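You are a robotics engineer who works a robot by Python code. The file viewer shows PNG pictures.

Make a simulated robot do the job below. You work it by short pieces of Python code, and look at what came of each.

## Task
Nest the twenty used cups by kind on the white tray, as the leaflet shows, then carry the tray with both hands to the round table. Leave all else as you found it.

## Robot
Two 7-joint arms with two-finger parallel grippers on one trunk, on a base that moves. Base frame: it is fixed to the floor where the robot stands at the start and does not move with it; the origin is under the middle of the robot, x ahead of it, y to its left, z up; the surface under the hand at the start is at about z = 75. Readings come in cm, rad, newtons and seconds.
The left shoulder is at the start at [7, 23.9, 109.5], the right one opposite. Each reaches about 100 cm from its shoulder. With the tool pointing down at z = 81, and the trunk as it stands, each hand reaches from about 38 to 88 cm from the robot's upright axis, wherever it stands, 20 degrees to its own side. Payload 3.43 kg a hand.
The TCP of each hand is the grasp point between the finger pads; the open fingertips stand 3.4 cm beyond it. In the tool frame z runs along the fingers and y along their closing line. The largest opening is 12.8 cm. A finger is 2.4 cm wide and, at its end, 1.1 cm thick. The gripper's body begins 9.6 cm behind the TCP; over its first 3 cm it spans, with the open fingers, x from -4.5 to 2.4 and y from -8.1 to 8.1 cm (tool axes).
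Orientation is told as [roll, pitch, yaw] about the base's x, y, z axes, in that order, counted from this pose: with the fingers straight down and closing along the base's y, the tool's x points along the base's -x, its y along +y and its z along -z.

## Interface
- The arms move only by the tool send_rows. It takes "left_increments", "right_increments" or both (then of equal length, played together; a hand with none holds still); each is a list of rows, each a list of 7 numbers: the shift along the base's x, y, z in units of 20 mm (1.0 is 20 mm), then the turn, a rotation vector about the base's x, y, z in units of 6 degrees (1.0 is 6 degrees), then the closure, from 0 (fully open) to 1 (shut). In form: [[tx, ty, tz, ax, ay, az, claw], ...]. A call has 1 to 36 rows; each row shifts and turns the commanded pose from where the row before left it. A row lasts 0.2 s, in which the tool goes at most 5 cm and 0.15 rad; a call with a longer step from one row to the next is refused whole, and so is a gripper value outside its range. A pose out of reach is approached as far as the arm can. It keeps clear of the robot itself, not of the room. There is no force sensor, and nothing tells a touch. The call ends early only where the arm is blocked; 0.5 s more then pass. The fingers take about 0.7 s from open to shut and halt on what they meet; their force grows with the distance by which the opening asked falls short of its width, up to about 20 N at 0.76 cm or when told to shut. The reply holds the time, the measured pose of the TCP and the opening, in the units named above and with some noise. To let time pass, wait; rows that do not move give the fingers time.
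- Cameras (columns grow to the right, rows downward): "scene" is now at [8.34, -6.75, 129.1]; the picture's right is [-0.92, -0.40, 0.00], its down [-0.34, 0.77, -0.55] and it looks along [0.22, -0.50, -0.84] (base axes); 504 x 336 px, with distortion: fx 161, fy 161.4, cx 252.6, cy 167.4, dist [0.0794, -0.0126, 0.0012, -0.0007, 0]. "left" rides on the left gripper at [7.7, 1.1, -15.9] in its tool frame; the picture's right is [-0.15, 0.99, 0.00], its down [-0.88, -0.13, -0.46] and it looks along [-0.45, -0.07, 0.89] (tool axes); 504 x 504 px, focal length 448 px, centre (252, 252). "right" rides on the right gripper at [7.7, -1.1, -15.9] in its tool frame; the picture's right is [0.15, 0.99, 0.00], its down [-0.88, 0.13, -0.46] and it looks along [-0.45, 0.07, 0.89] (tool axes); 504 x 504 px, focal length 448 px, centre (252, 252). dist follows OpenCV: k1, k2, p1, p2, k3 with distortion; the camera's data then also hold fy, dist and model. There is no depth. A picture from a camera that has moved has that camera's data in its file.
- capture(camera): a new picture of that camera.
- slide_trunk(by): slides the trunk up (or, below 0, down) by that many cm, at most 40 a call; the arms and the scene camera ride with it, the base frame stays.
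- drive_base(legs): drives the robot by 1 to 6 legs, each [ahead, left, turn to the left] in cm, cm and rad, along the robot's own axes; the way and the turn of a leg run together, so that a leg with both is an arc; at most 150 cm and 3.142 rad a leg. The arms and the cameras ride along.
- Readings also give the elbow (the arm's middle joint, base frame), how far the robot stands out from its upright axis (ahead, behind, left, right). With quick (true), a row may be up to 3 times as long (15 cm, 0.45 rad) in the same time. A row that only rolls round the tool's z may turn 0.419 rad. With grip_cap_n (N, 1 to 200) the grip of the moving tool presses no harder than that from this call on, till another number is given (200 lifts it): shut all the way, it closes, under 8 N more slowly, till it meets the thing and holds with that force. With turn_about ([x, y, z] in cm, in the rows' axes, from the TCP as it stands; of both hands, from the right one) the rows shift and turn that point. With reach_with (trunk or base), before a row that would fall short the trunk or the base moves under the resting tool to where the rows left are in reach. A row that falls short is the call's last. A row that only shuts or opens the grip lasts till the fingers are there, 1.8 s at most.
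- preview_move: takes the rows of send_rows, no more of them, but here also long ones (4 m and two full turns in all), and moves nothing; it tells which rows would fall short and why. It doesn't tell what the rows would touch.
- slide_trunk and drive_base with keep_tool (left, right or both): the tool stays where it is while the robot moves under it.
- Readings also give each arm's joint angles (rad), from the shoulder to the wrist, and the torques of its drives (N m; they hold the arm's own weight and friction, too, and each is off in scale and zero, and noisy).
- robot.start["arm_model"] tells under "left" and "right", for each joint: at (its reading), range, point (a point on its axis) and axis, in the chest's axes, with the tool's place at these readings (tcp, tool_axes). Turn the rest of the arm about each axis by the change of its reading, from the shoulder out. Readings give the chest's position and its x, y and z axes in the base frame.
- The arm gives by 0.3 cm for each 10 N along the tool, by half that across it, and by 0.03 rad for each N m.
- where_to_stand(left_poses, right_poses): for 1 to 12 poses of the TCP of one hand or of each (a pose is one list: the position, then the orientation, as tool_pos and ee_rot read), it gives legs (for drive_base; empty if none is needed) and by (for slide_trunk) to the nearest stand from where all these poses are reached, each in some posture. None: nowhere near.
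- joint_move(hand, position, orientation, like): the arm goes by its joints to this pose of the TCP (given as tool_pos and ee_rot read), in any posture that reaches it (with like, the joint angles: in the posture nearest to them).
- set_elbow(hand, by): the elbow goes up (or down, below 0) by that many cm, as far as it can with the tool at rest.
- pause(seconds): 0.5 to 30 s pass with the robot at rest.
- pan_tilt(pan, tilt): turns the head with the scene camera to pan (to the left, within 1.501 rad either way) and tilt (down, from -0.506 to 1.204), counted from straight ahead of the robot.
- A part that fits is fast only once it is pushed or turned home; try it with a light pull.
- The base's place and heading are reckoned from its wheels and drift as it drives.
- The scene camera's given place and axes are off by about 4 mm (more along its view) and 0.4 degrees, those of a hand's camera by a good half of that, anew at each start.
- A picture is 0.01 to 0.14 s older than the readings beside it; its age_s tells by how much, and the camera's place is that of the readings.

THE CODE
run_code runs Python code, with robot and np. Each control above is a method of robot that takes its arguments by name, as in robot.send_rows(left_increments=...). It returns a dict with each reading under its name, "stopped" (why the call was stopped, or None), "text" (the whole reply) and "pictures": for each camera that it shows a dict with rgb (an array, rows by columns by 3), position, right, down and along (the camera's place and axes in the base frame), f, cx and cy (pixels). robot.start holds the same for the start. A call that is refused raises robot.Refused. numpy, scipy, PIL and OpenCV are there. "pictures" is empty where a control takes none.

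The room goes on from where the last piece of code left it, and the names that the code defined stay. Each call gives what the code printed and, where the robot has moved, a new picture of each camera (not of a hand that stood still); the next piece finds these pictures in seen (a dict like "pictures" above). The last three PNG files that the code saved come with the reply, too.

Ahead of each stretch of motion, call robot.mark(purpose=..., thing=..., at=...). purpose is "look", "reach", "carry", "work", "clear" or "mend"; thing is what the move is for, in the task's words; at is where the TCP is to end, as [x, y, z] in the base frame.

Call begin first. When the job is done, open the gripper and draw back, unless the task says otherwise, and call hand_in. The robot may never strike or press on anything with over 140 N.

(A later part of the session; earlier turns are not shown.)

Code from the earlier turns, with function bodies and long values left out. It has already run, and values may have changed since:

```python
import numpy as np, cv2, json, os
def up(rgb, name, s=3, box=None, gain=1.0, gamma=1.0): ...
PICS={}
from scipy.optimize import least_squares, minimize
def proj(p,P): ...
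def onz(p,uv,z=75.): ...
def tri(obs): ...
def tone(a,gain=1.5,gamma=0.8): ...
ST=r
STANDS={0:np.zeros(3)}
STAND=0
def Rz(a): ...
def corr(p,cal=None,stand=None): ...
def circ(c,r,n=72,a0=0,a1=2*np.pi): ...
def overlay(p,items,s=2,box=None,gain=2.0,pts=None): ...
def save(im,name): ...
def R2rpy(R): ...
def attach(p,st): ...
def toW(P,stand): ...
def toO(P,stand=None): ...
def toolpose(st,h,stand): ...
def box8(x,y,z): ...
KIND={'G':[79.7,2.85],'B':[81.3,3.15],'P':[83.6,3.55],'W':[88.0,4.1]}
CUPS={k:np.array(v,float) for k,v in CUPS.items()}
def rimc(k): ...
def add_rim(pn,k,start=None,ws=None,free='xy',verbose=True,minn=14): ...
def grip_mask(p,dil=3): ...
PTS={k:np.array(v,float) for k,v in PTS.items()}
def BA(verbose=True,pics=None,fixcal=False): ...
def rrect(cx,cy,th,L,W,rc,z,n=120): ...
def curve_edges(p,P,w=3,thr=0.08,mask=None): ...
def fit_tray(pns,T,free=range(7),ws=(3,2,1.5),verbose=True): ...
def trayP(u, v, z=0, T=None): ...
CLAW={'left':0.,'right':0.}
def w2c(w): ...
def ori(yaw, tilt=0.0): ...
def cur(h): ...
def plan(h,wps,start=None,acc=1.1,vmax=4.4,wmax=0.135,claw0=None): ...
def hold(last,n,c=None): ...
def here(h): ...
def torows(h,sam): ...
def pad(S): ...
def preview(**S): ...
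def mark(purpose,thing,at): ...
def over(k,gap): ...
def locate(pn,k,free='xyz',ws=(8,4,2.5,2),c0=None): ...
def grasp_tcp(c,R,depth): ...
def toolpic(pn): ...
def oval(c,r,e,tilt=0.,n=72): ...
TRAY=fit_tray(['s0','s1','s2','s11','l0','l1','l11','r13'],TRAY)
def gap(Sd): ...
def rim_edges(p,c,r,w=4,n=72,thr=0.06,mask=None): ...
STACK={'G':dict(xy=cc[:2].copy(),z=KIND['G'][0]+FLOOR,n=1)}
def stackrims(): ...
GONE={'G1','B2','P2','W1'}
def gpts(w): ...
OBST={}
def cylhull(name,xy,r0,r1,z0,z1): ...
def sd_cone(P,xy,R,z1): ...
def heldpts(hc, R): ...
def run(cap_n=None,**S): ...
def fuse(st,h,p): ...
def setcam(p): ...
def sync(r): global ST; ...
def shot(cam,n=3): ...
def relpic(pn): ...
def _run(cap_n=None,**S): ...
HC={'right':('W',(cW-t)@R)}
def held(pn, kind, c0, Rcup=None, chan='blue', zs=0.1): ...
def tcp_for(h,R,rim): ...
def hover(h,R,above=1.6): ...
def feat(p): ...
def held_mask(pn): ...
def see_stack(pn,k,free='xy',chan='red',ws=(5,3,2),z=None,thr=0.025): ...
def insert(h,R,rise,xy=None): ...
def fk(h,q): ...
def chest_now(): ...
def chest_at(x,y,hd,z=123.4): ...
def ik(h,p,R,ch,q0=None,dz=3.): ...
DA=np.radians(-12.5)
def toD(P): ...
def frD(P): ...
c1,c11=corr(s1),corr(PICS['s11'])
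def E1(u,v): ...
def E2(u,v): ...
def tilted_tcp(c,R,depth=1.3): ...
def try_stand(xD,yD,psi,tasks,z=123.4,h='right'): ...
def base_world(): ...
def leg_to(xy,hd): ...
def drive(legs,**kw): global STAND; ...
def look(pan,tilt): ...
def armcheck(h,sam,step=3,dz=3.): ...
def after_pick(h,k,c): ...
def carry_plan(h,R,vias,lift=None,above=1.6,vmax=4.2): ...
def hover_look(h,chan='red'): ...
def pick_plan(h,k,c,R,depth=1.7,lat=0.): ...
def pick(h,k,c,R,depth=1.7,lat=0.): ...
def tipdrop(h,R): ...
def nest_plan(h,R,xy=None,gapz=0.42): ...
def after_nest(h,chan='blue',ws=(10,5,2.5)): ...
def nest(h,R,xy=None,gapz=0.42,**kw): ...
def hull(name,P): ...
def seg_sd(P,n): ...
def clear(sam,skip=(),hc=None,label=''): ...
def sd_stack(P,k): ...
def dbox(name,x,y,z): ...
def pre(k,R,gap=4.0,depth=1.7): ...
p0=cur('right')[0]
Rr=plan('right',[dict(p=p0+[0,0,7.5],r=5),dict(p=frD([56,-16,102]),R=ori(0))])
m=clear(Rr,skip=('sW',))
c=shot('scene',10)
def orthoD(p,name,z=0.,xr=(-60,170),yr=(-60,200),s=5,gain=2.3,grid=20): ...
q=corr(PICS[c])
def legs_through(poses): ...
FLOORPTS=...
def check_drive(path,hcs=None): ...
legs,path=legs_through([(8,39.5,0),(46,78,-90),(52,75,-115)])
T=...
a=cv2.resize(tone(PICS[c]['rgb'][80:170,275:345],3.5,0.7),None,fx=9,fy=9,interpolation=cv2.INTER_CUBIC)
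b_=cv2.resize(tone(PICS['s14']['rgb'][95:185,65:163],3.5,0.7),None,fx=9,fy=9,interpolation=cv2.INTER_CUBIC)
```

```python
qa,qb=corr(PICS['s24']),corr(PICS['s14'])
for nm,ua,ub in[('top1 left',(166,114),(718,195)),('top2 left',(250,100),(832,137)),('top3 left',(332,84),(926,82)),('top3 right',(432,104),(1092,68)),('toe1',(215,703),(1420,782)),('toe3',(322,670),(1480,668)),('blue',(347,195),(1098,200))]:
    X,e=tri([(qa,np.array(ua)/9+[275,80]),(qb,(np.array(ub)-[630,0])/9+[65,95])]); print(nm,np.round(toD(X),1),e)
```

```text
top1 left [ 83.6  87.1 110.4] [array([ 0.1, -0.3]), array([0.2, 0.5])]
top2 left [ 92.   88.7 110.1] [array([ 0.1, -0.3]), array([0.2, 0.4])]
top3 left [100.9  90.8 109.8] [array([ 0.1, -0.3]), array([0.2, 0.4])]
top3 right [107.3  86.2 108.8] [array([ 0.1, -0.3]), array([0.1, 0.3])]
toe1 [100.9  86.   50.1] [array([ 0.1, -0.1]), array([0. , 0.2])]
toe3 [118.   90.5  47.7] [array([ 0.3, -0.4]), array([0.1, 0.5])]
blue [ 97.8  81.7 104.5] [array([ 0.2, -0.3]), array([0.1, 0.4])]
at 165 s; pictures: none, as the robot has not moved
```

```python
a=cv2.resize(tone(PICS['s24']['rgb'][110:200,245:335],4,0.7),None,fx=8,fy=8,interpolation=cv2.INTER_CUBIC)
b_=cv2.resize(tone(PICS['s14']['rgb'][140:230,80:180],4,0.7),None,fx=8,fy=8,interpolation=cv2.INTER_CUBIC)
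save(np.hstack([a,b_]),'a.png')
save(cv2.resize(tone(PICS['s22']['rgb'][85:225,30:190],4,0.7),None,fx=8,fy=8,interpolation=cv2.INTER_CUBIC),'b.png')
```

```text
at 165 s; pictures: a.png, b.png
```

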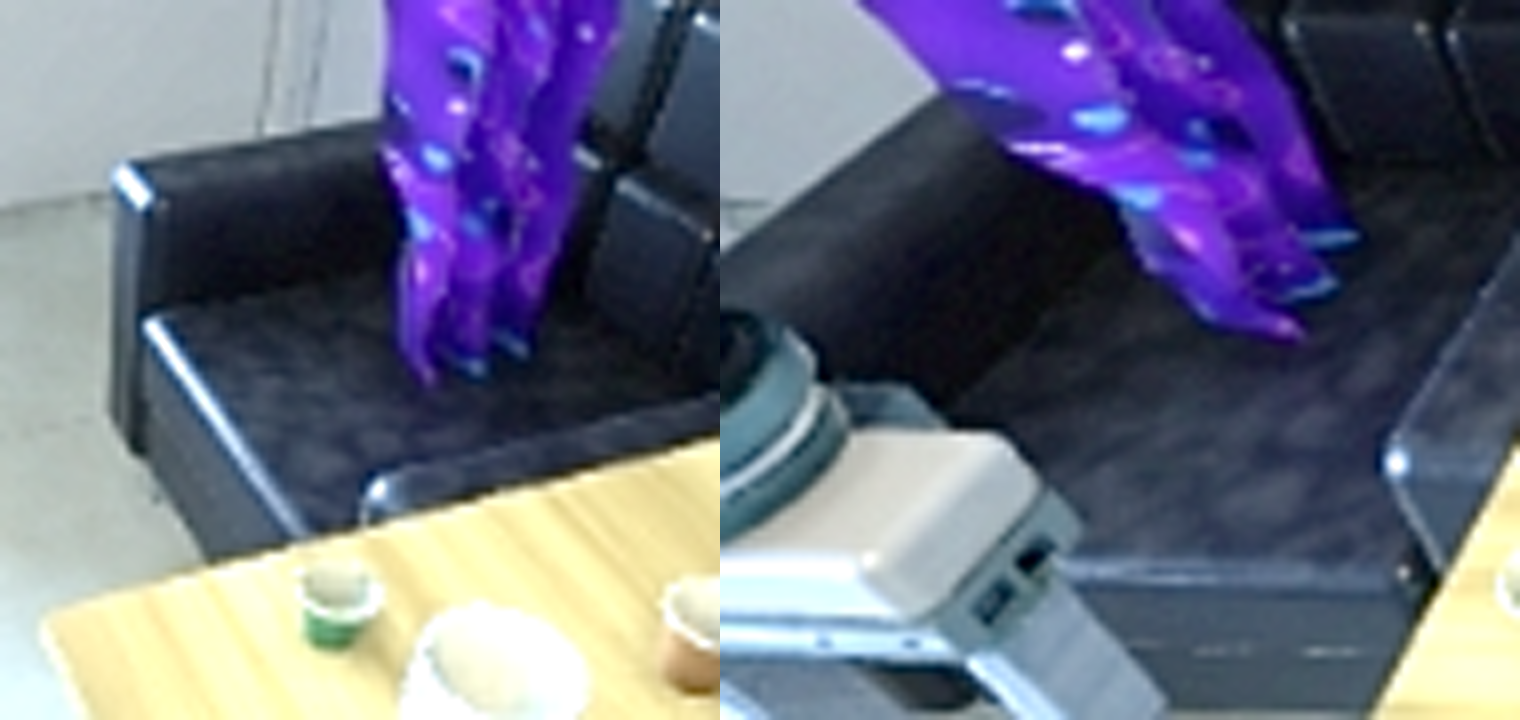

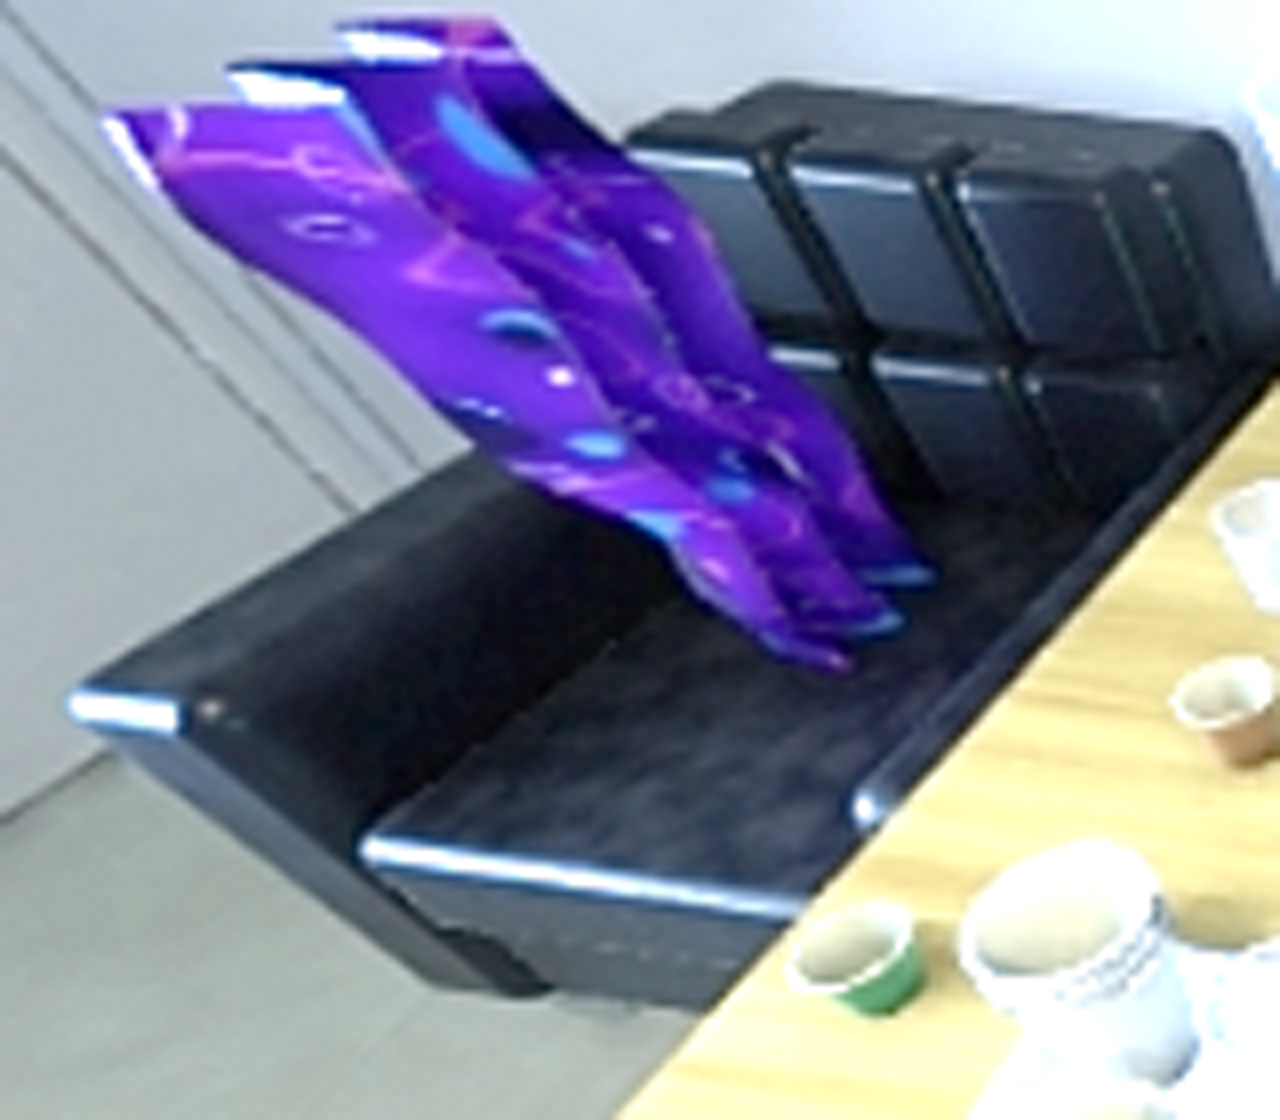

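```python
def Fa(u,v): return np.array([u/8+245,v/8+110])
def Fb(u,v): return np.array([(u-720)/8+80,v/8+140])
X,e=tri([(qa,Fa(378,490)),(qb,Fb(1397,463))]); print('near armrest top front',np.round(toD(X),1),e)
for z in(25,30,35,40,45): print(z,[np.round(toD(onz(qa,Fa(*u),z))[:2],1) for u in[(150,325),(295,530)]],[np.round(toD(onz(qb,Fb(*u),z))[:2],1) for u in[(1100,572),(1350,578)]])
for z in(0,5): print('bottom',z,[np.round(toD(onz(qa,Fa(*u),z))[:2],1) for u in[(135,455),(205,555)]],[np.round(toD(onz(qb,Fb(*u),z))[:2],1) for u in[(1200,712),(1370,712)]])
for n in('l15','l16','l11'):
    pass
q19=corr(PICS['l15']); print([np.round(toD(onz(corr(PICS['l11']),np.array(u,float),X[2])),1) for u in[(365,118),(395,113)]])
```

```text
near armrest top front [78.4 62.4 59.8] [array([ 0.2, -0.2]), array([-0. ,  0.4])]
25 [array([ 88.4, 141.9]), array([88.6, 91.1])] [array([ 89.8, 110.4]), array([90.2, 85. ])]
30 [array([ 85.4, 135.3]), array([85.6, 86.6])] [array([ 86.7, 105.9]), array([87. , 81.5])]
35 [array([ 82.4, 128.6]), array([82.7, 82.1])] [array([ 83.5, 101.3]), array([83.9, 78. ])]
40 [array([ 79.5, 122. ]), array([79.7, 77.6])] [array([80.4, 96.8]), array([80.7, 74.5])]
45 [array([ 76.5, 115.4]), array([76.7, 73.1])] [array([77.2, 92.2]), array([77.5, 71.1])]
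bottom 0 [array([ 85.9, 139.4]), array([ 87.4, 113.1])] [array([ 88.1, 109.9]), array([88.8, 90.9])]
bottom 5 [array([ 83.6, 134. ]), array([ 85. , 108.6])] [array([ 85.5, 106.2]), array([86.2, 87.8])]
[array([69.1, 47.8, 59.8]), array([69.2, 50.7, 59.8])]
at 165 s; pictures: none, as the robot has not moved
```

```python
ims=[]
for n in('l11','l15','l16'):
    it=[np.array([frD([x,y,z]) for y in np.arange(46,110,1.5)]) for x,z in((78,60),(81,0))]
    ims.append(overlay(PICS[n],it,s=3,box=(340,40,504,340),gain=5))
save(np.hstack(ims),'a.png')
```

```text
at 165 s; pictures: a.png
```

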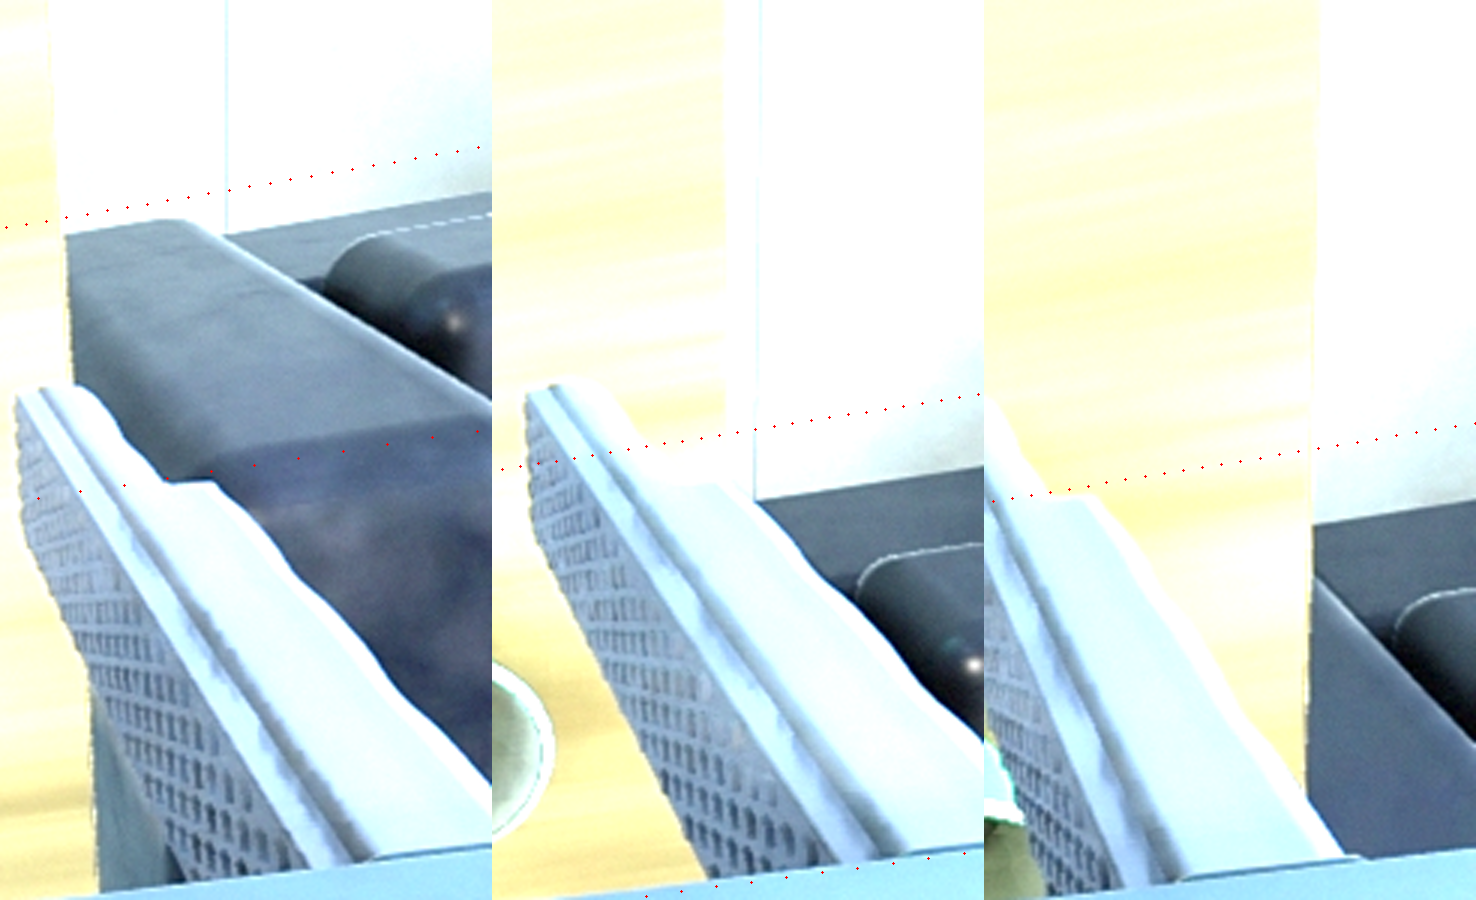

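```python
FLOORPTS['armchair']=[(77,y) for y in range(46,143,2)]
hull('displaylegs',[frD(p) for p in box8((80,112),(74,96),(104,111.5))]+[frD(p) for p in box8((96,124),(80,102),(40,45))])
dbox('armchair',(77,160),(48,135),(0,62))
def check_arms_drive(path):
    b,h0=base_world(); cp,cR=chest_now()
    for h in('left','right'):
        pts=fk(h,ST[h+'_joint angles'])[2]@cR.T+cp; P=np.vstack([np.linspace(pts[3],pts[5],8),np.linspace(pts[1],pts[3],8)]); rad=np.r_[np.linspace(7.5,5.5,8),[8.5]*8]; best={}
        for p,hd in path:
            Q=np.r_[p,0]+(P-np.r_[b,0])@Rz(hd-h0).T
            for n in OBST: best[n]=min(best.get(n,99),(seg_sd(Q,n)-rad).min())
        print('arm',h,[(k,round(float(v),1)) for k,v in sorted(best.items(),key=lambda t:t[1])[:3]])
legs,path=legs_through([(7,37,-10),(43.3,75,-115)]); print(np.round(legs,2)); check_drive(path); check_arms_drive(path)
P=np.array([toD(p) for p,h in path]); print('desk corner',np.linalg.norm(P-[37.6,43.6],axis=1).min())
try_stand(43.3,75,-115,T,h='left')
```

```text
[[ 17.34  66.59  -0.96]
 [-19.57  57.45  -1.83]]
{'leg': 3.3, 'legR': 24.9, 'armchair': 3.2, 'chair': 5.7, 'rack': 28.6, 'round': 8.8}
clearance left [('sW', 5.6), ('displaylegs', 14.0), ('sP', 14.5), ('sB', 16.9), ('G2', 17.1)]
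  elbow z 120 to vases 50 to bin 52 min y 27 to rack 49
clearance right [('sW', 9.7), ('sP', 15.4), ('P1', 15.5), ('sB', 17.5), ('sG', 18.7)]
  elbow z 123 to vases 149 to bin 101 min y -44 to rack 37
arm left [('displaylegs', -0.6), ('leaflet', 6.8), ('bin', 27.5)]
arm right [('leaflet', 6.8), ('desk', 39.7), ('case', 42.8)]
desk corner 30.500726539327836
stand 43.3 75 -115 shoulder D [ 62.2  58.4 123.4]
   W5 az -38 dist 61.6 tilt 0
   P3 az -53 dist 44.2 tilt 0
   P6 az -65 dist 78.4 tilt 15
   P1 az -108 dist 67.5 tilt 0
   B1 az -77 dist 37.3 tilt 0
   B5 az -60 dist 62.2 tilt 0
   G4 az -56 dist 79.5 tilt 20
   G2 az -116 dist 23.2 tilt 0
   B4 az -74 dist 94.1 tilt 65
   sG az -118 dist 55.6 tilt 0
   sB az -121 dist 46.3 tilt 0
   sP az -111 dist 49.8 tilt 0
   sW az -113 dist 40.6 tilt 0
at 165 s; pictures: none, as the robot has not moved
```

```python
for poses in ([(6,38,-60),(43.3,75,-115)],[(5,46,-68),(43.3,75,-115)],[(6,30,-45),(21,68,-92),(43.3,75,-115)]):
    legs,path=legs_through(poses); print(poses,np.round(legs,2)); check_drive(path); check_arms_drive(path)
    P=np.array([toD(p) for p,h in path]); print('desk corner',round(np.linalg.norm(P-[37.6,43.6],axis=1).min(),1),'min x',P[:,0].min()); print()
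```

```text
[(6, 38, -60), (43.3, 75, -115)] [[-15.11  76.18  -1.83]
 [-36.73  40.41  -0.96]]
{'leg': 0.4, 'legR': 25.1, 'armchair': 3.2, 'chair': 6.4, 'rack': 34.2, 'round': 7.5}
clearance left [('sW', 5.6), ('sP', 13.3), ('sB', 15.5), ('G2', 17.7), ('sG', 18.2)]
  elbow z 120 to vases 75 to bin 55 min y 25 to rack 59
clearance right [('P1', 15.5), ('leaflet', 21.1), ('sP', 22.4), ('sG', 23.3), ('desk', 23.5)]
  elbow z 123 to vases 148 to bin 104 min y -59 to rack 36
arm left [('leaflet', 6.8), ('displaylegs', 9.2), ('bottle2', 28.9)]
arm right [('leaflet', 8.2), ('desk', 39.7), ('case', 43.9)]
desk corner 24.7 min x -8.459964225937277

[(5, 46, -68), (43.3, 75, -115)] [[-23.92  85.76  -1.97]
 [-30.85  38.6   -0.82]]
{'leg': 1.7, 'legR': 25.3, 'armchair': 3.2, 'chair': 6.8, 'rack': 31.7, 'round': 6.7}
clearance left [('sW', 5.6), ('sP', 13.9), ('sB', 15.5), ('G2', 18.2), ('sG', 18.7)]
  elbow z 120 to vases 76 to bin 55 min y 25 to rack 58
clearance right [('P1', 15.5), ('leaflet', 21.3), ('sP', 22.5), ('sG', 23.3), ('desk', 23.5)]
  elbow z 123 to vases 148 to bin 104 min y -59 to rack 36
arm left [('leaflet', 6.8), ('displaylegs', 9.2), ('bottle2', 28.9)]
arm right [('leaflet', 8.5), ('desk', 39.7), ('case', 44.3)]
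desk corner 26.6 min x -12.612448848083902

[(6, 30, -45), (21, 68, -92), (43.3, 75, -115)] [[ -4.83  65.65  -1.57]
 [-30.71  28.68  -0.82]
 [-12.09  20.18  -0.4 ]]
{'leg': 3.1, 'legR': 24.8, 'armchair': 3.2, 'chair': 6.1, 'rack': 30.6, 'round': 8.1}
clearance left [('sW', 5.6), ('sP', 14.1), ('sB', 15.9), ('G2', 17.1), ('B1', 18.7)]
  elbow z 120 to vases 70 to bin 55 min y 25 to rack 59
clearance right [('P1', 15.5), ('leaflet', 20.9), ('sP', 22.2), ('sG', 23.2), ('desk', 23.5)]
  elbow z 123 to vases 148 to bin 103 min y -57 to rack 35
arm left [('leaflet', 6.8), ('displaylegs', 8.2), ('bottle2', 28.9)]
arm right [('leaflet', 7.7), ('desk', 39.7), ('case', 43.5)]
desk corner 28.3 min x -4.186218507007332
at 165 s; pictures: none, as the robot has not moved
```

```python
legs,path=legs_through([(6,30,-45),(21,69,-92),(43,75.5,-115)]); check_drive(path)
mark('reach','the fifth white cup, from the left side of the desk',over('W5',4))
drive(legs)
c=shot('scene',10); a=shot('left')
save(overlay(PICS[c],[circ(*rimc(k),n=24) for k in CUPS if k not in GONE]+stackrims()+[rrect(*TRAY)],s=3,gain=1.9),'a.png')
save(overlay(PICS[a],stackrims()+[rrect(*TRAY)]+[circ(*rimc(k)) for k in CUPS if k not in GONE],s=2),'b.png')
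```

```text
{'leg': 3.7, 'legR': 24.8, 'armchair': 3.5, 'chair': 6.1, 'rack': 30.0, 'round': 8.1}
clearance left [('sW', 5.6), ('sP', 14.2), ('sB', 16.0), ('G2', 17.1), ('B1', 18.7)]
  elbow z 120 to vases 70 to bin 55 min y 26 to rack 59
clearance right [('P1', 15.5), ('leaflet', 20.9), ('sP', 22.2), ('sG', 23.2), ('desk', 23.5)]
  elbow z 123 to vases 148 to bin 103 min y -57 to rack 34
t 173.8 stopped None base D [42.9 73.6] psi -117.1 odo [57.8, 62.58, -2.262] stands out [49.2, 29.9, 69.4, 63.6]
at 174 s; pictures: scene, right, left, a.png, b.png
```

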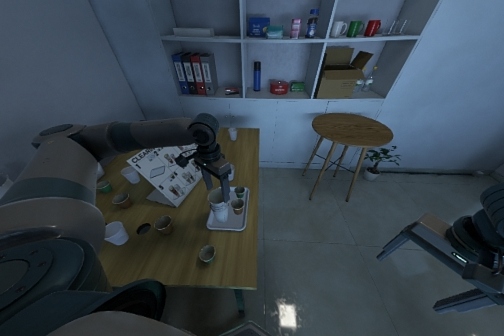

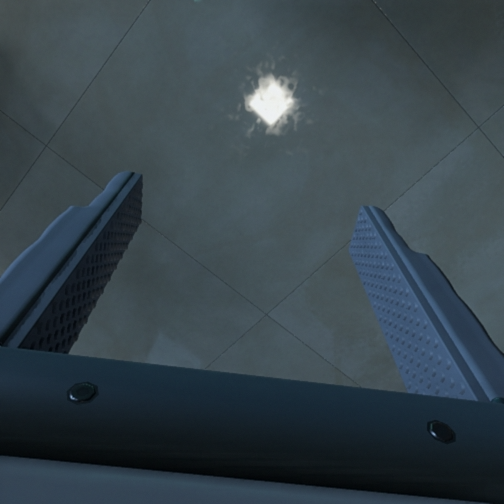

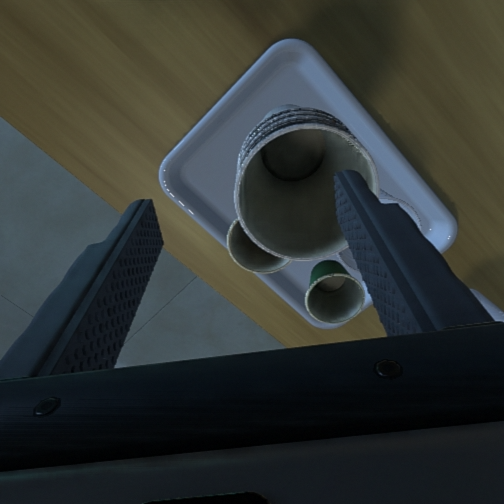

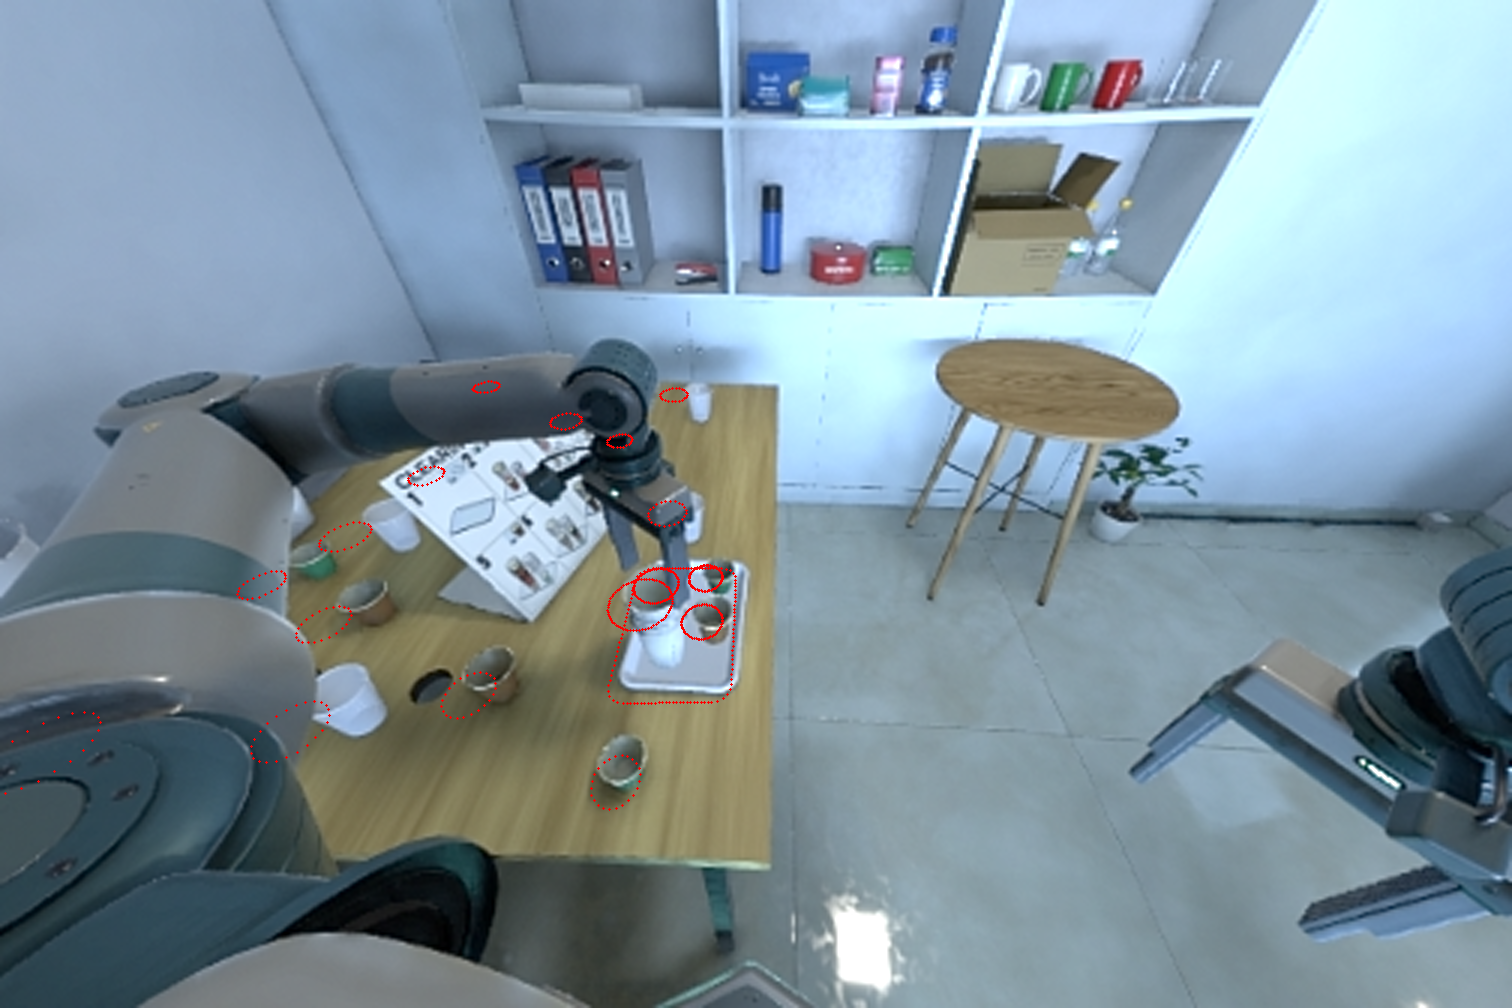

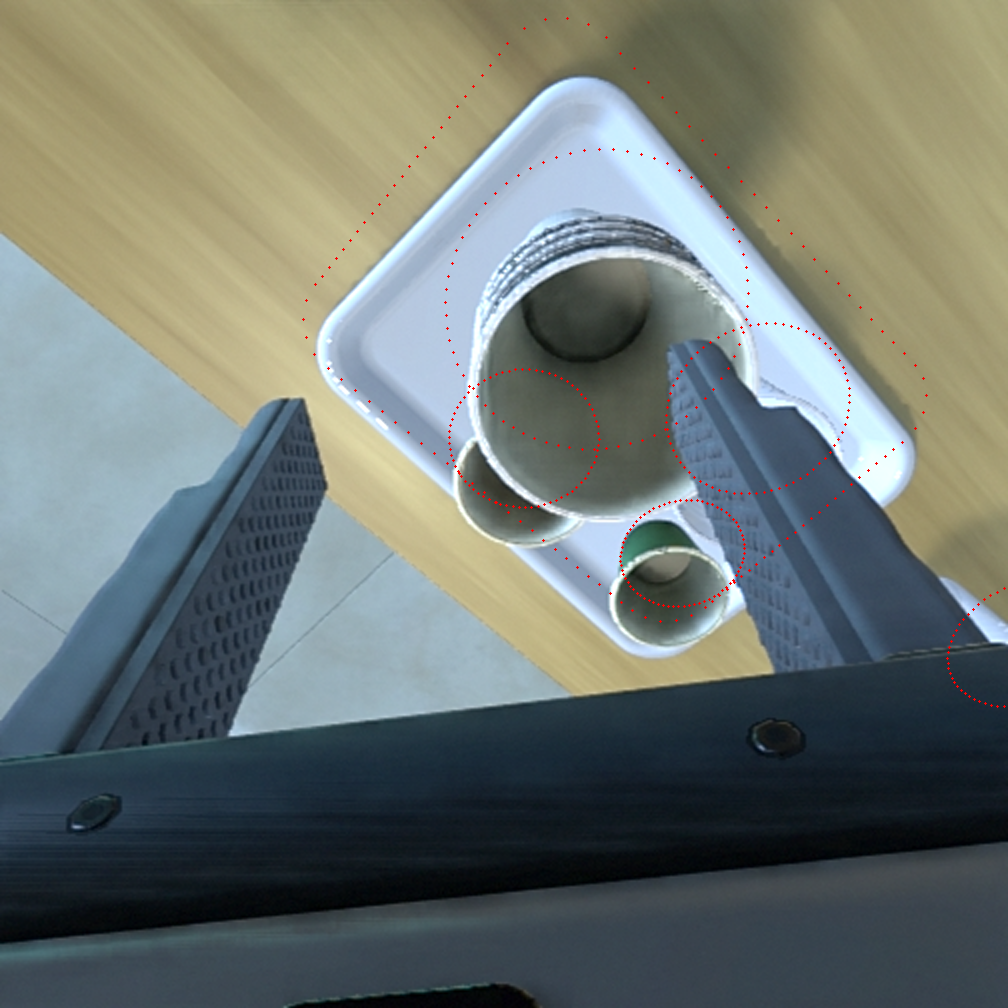

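```python
def localize(obs,stand=None):
    stand=STAND if stand is None else stand
    def f(x): return np.concatenate([(proj(corr(PICS[n],stand=x),P)-np.array(uv))/(1 if n[0]=='s' else 3) for n,P,uv in obs])
    s=least_squares(f,STANDS[stand],loss='soft_l1'); STANDS[stand]=s.x; b,h0=base_world()
    print('stand',np.round(s.x,3),'base D',np.round(toD(b),1),'psi',round(np.degrees(h0-DA),1),'res',np.round(s.fun,1))
def st3(k): return np.r_[STACK[k]['xy'],STACK[k]['z']]
localize([(c,rimc('G2')[0],(622/3,758/3)),(c,rimc('B1')[0],(490/3,665/3)),(c,PTS['hole1'],(433/3,685/3)),(c,PTS['BL'],(531/3,622/3)),(c,PTS['TL'],(380/3,481/3)),(c,PTS['corner'],(770/3,862/3)),(c,rimc('P5')[0],(699/3,388/3)),(a,st3('G'),(336,298.5))])
def refine_stand(pns,ws=(3,2,1.5),stacks='',tray=True,skip=()):
    for w in ws:
        obs=[]
        for n in pns:
            p=PICS[n]; k=1 if p['cam']=='scene' else 4; m=held_mask(n) if p['cam']!='scene' else scene_mask(n)
            curves=[circ(*rimc(j)) for j in CUPS if j not in GONE and j not in skip and j[0] in 'BG']+[circ(st3(j),KIND[j][1]) for j in stacks]+([rrect(*TRAY)] if tray else [])
            for P in curves:
                uv=proj(corr(p),P.mean(0))
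                if not(0<uv[0]<504 and 0<uv[1]<p['rgb'].shape[0]) and len(P)<100: continue
                i,e,nn=curve_edges(p,P,w*k,mask=m)
                if len(i)>20: obs.append((n,P[i],e,nn,k))
        def f(x): return np.concatenate([(((proj(corr(PICS[n],stand=x),P)-e)*nn).sum(1)+0.4)/(1 if k==1 else 1.5) for n,P,e,nn,k in obs])
        s=least_squares(f,STANDS[STAND],loss='cauchy',f_scale=0.5); STANDS[STAND]=s.x
    b,h0=base_world(); print('stand',np.round(s.x,3),'base D',np.round(toD(b),2),'psi',round(np.degrees(h0-DA),2),[(o[0],len(o[1])) for o in obs],round(np.median(np.abs(s.fun)),2))
def scene_mask(n):
    p=PICS[n]; q=corr(p); m=grip_mask(p,1); st=p['st']
    cp=toW(st['chest position'],p['stand']); cR=Rz(STANDS[p['stand']][2])@np.array(st['chest axes']).T
    for h in('left','right'):
        pts=fk(h,st[h+'_joint angles'])[2]@cR.T+cp
        for P,r in zip(np.vstack([np.linspace(pts[3],pts[5],10),np.linspace(pts[1],pts[3],12)]),np.r_[np.linspace(6,5.5,10),np.linspace(8.5,6.5,12)]):
            d=P-q['position']; d/=np.linalg.norm(d); u=np.cross(d,[0,0,1]); u/=np.linalg.norm(u); v=np.cross(d,u); a_=np.linspace(0,6.28,16)[:,None]
            uv=proj(q,P+r*(np.cos(a_)*u+np.sin(a_)*v)); uv=uv[uv[:,0]>-9000]
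            if len(uv)>2: cv2.fillConvexPoly(m,cv2.convexHull(np.clip(uv,-3000,3000).astype(np.int32)),1)
    return m
refine_stand([c,a],skip=('G4','B5','B4'))
c2=see_stack(a,'W',free='xyz',chan='blue',ws=(8,4,2)); see_stack(a,'G',ws=(6,3,2))
save(overlay(PICS[c],[circ(*rimc(k),n=24) for k in CUPS if k not in GONE]+stackrims()+[rrect(*TRAY)],s=6,box=(70,110,290,300),gain=1.9),'a.png')
save(overlay(PICS[a],stackrims()+[rrect(*TRAY)]+[circ(np.r_[STACK['W']['xy'],z],4.27) for z in(86.05,87.5,88.95)],s=4,box=(150,30,470,340)),'b.png')
```

```text
stand [ 2.118 -2.143  0.07 ] base D [40.2 74.8] psi -113.1 res [-0.6  1.1 -0.7  1.2 -0.3 -0.1  0.   0.4  1.4 -0.  -0.1 -2.   0.1  1.  -0.   1. ]
stand [ 2.021 -2.196  0.068] base D [40.2  74.66] psi -113.18 [('s25', 51), ('s25', 46), ('s25', 87), ('l20', 101)] 0.4
stack l20 W [57.38  6.1  91.04] d [-0.34 -0.08  0.04] 45 0.33
stack l20 G [47.62 -5.63 79.88] d [0.02 0.09 0.  ] 48 0.39
at 174 s; pictures: a.png, b.png
```

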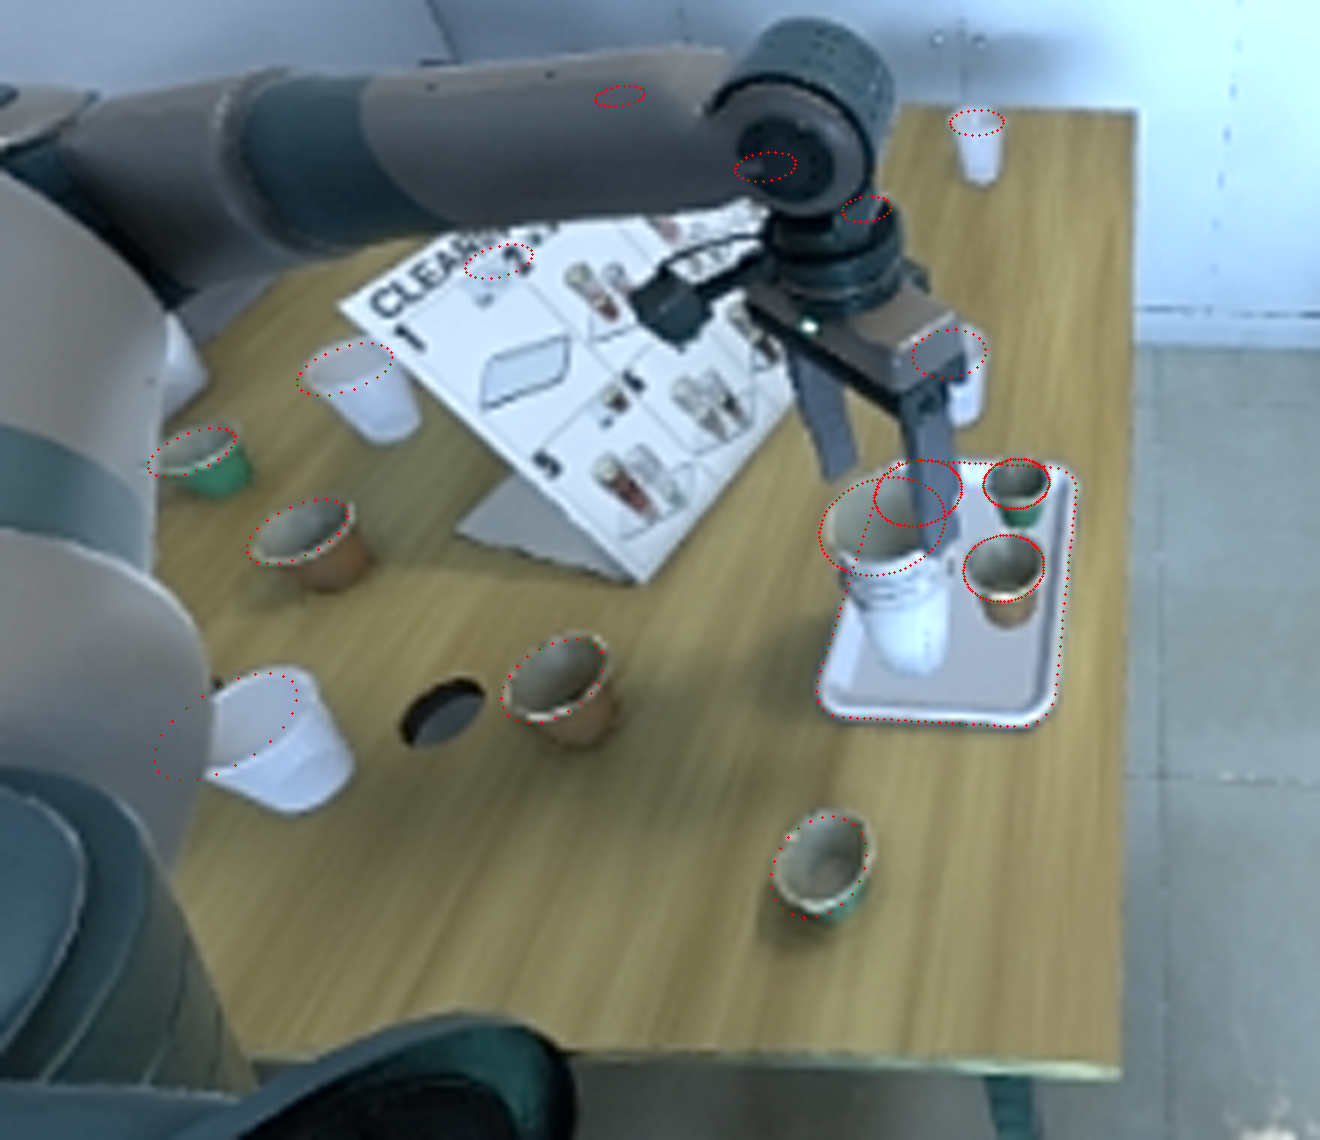

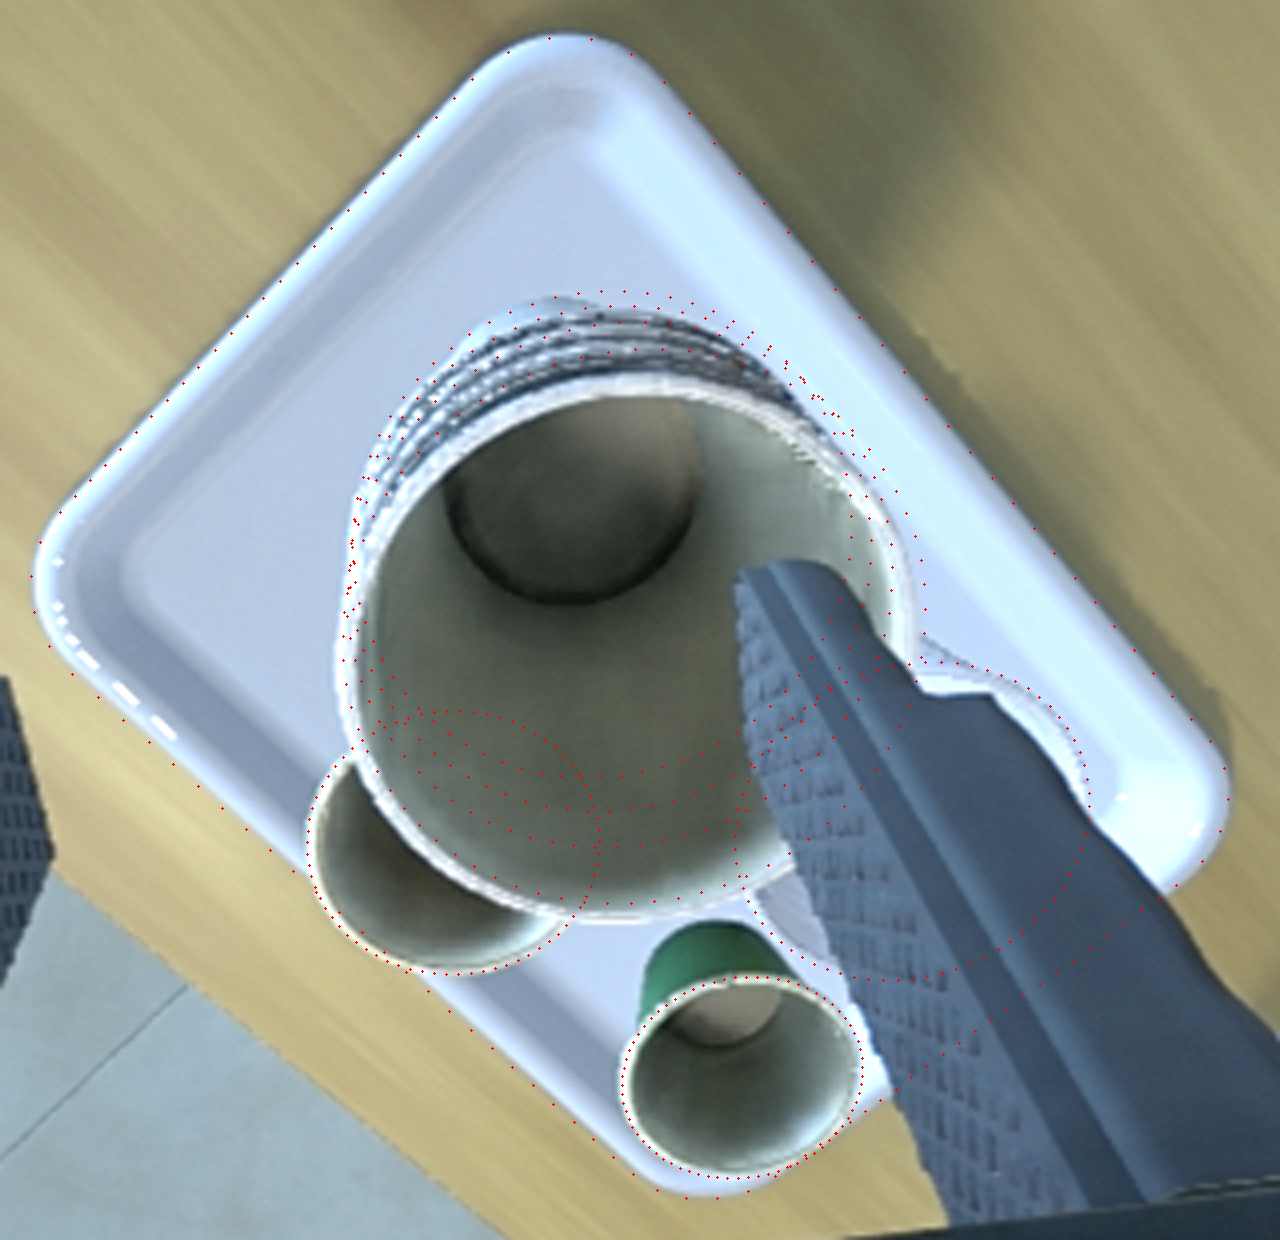

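```python
STACK['W']['xy']=np.array([57.45,6.12])
q11,q20=corr(PICS['s11']),corr(PICS['s20'])
def Ga(u,v): return np.array([u/12+195,v/12+90])
def Gb(u,v): return np.array([u/5+120,v/5+90])
print('cap',np.round(toD(tri([(q11,Ga(718,245)),(q20,Gb(577,65))])[0]),1),'bottle2 top',np.round(toD(tri([(q11,Ga(612,378)),(q20,Gb(524,118))])[0]),1))
print('bin foot',[np.round(toD(onz(q11,Ga(*u),75.2)),1) for u in[(420,613),(500,600),(545,560)]])
for z in(100,104,108): print(z,'bin rim',[np.round(toD(onz(q11,Ga(*u),z))[:2],1) for u in[(143,200),(200,238),(360,247),(500,232),(560,175),(370,97)]],[np.round(toD(onz(q20,Gb(*u),z))[:2],1) for u in[(331,25),(420,57),(500,45)]])
for k in('B5','G4'): CUPS[k]=add_rim(c,k,ws=(3,2,1.5),verbose=True)[0][:2]
CUPS['P6']=onz(corr(PICS[c]),np.array([352/6+70,366/6+110]),KIND['P'][0])[:2]; CUPS['P3']=CUPS['P3']+[-0.4,-0.2]
print({k:np.round(toD(CUPS[k]),1) for k in('B5','G4','P6','P3','W5')})
```

```text
cap [127.    7.2 100.3] bottle2 top [120.   12.9  95.3]
bin foot [array([126.2,  27. ,  75.2]), array([128.3,  21.9,  75.2]), array([133.8,  19.5,  75.2])]
100 bin rim [array([131.6,  42.6]), array([126.2,  37.8]), array([125.9,  28.3]), array([129. ,  20.4]), array([138.5,  17.9]), array([151.5,  32.5])] [array([132.1,  44.4]), array([124.7,  28.2]), array([131.2,  19.3])]
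104 bin rim [array([121.1,  39. ]), array([116.2,  34.5]), array([115.9,  25.9]), array([118.7,  18.7]), array([127.4,  16.5]), array([139.3,  29.7])] [array([122.1,  38.2]), array([115.4,  23.5]), array([121.3,  15.4])]
108 bin rim [array([110.6,  35.3]), array([106.2,  31.3]), array([105.9,  23.5]), array([108.5,  17.1]), array([116.3,  15. ]), array([127.,  27.])] [array([112.1,  32. ]), array([106.1,  18.8]), array([111.4,  11.5])]
s25 B5 [103.76 -10.14  80.66] 3.17 61 0.26
s25 G4 [116.97 -22.94  79.47] 2.88 50 0.34
{'B5': array([103.5,  12.6]), 'G4': array([119.2,   2.9]), 'P6': array([109.3,  -4.3]), 'P3': array([95.2, 29.2]), 'W5': array([117.7,  31.5])}
at 174 s; pictures: none, as the robot has not moved
```

```python
print('bottle2 foot',np.round(toD(onz(q11,Ga(620,650),75.2)),1))
cylhull('bottle1',frD([128,7.2]),4,2.2,75,103); cylhull('bottle2',frD([121,13.2]),4.2,2.2,75,97); cylhull('bin',frD([138,31]),12,14,75,102)
Rg=ori(-22,16)
p0=cur('left')[0]; tgt=pre('W5',Rg,5)+frD([-7,0,2.5])
L=plan('left',[dict(p=(p0+tgt)/2+[0,0,2.5],r=20),dict(p=tgt,R=Rg,c=w2c(10.8))])
m=clear(L); armcheck('left',L); assert m>3
mark('reach','the fifth white cup',over('W5',0))
run(left=L)
a,c=shot('left'),shot('scene',6)
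cW=locate(a,'W5',ws=(20,12,8,4,2.5,2))
def dcirc(x,y,z,r): return circ(frD([x,y,z]),r,n=120)
save(overlay(PICS[a],[circ(cW,KIND['W'][1]),dcirc(138,31,100,14),dcirc(138,31,75.2,12),dcirc(121,13.2,75.2,3.5)],s=2,gain=2.3),'a.png')
up(PICS[c]['rgb'],'b.png',6,box=(0,110,250,300),gain=2,gamma=0.8)
```

```text
bottle2 foot [122.7  13.1  75.2]
clearance  [('sW', 5.6), ('W5', 8.1), ('P3', 11.1), ('bin', 12.1), ('leaflet', 12.6)]
arm left ik err 0.0 arm clearance 5.8 qmin [ 1.15  1.17 -2.06  1.86  1.24 -1.53  0.91] qmax [ 2.03  2.22 -1.18  2.42  1.59 -1.45  1.5 ]
preview 20 rows: every row is in reach
left t 178.9 pos [114.32   6.93  96.49] err [-0.12 -0.09 -0.04] [0.001 0.003 0.001] w 10.67 q [ 1.28  2.2  -1.62  1.86  1.37 -1.23  1.54] elb [114.  36. 130.]
locate l21 W5 [120.74   5.42  85.66] d [-0.96  0.09 -0.03] 30 0.28
at 179 s; pictures: scene, left, a.png, b.png
```

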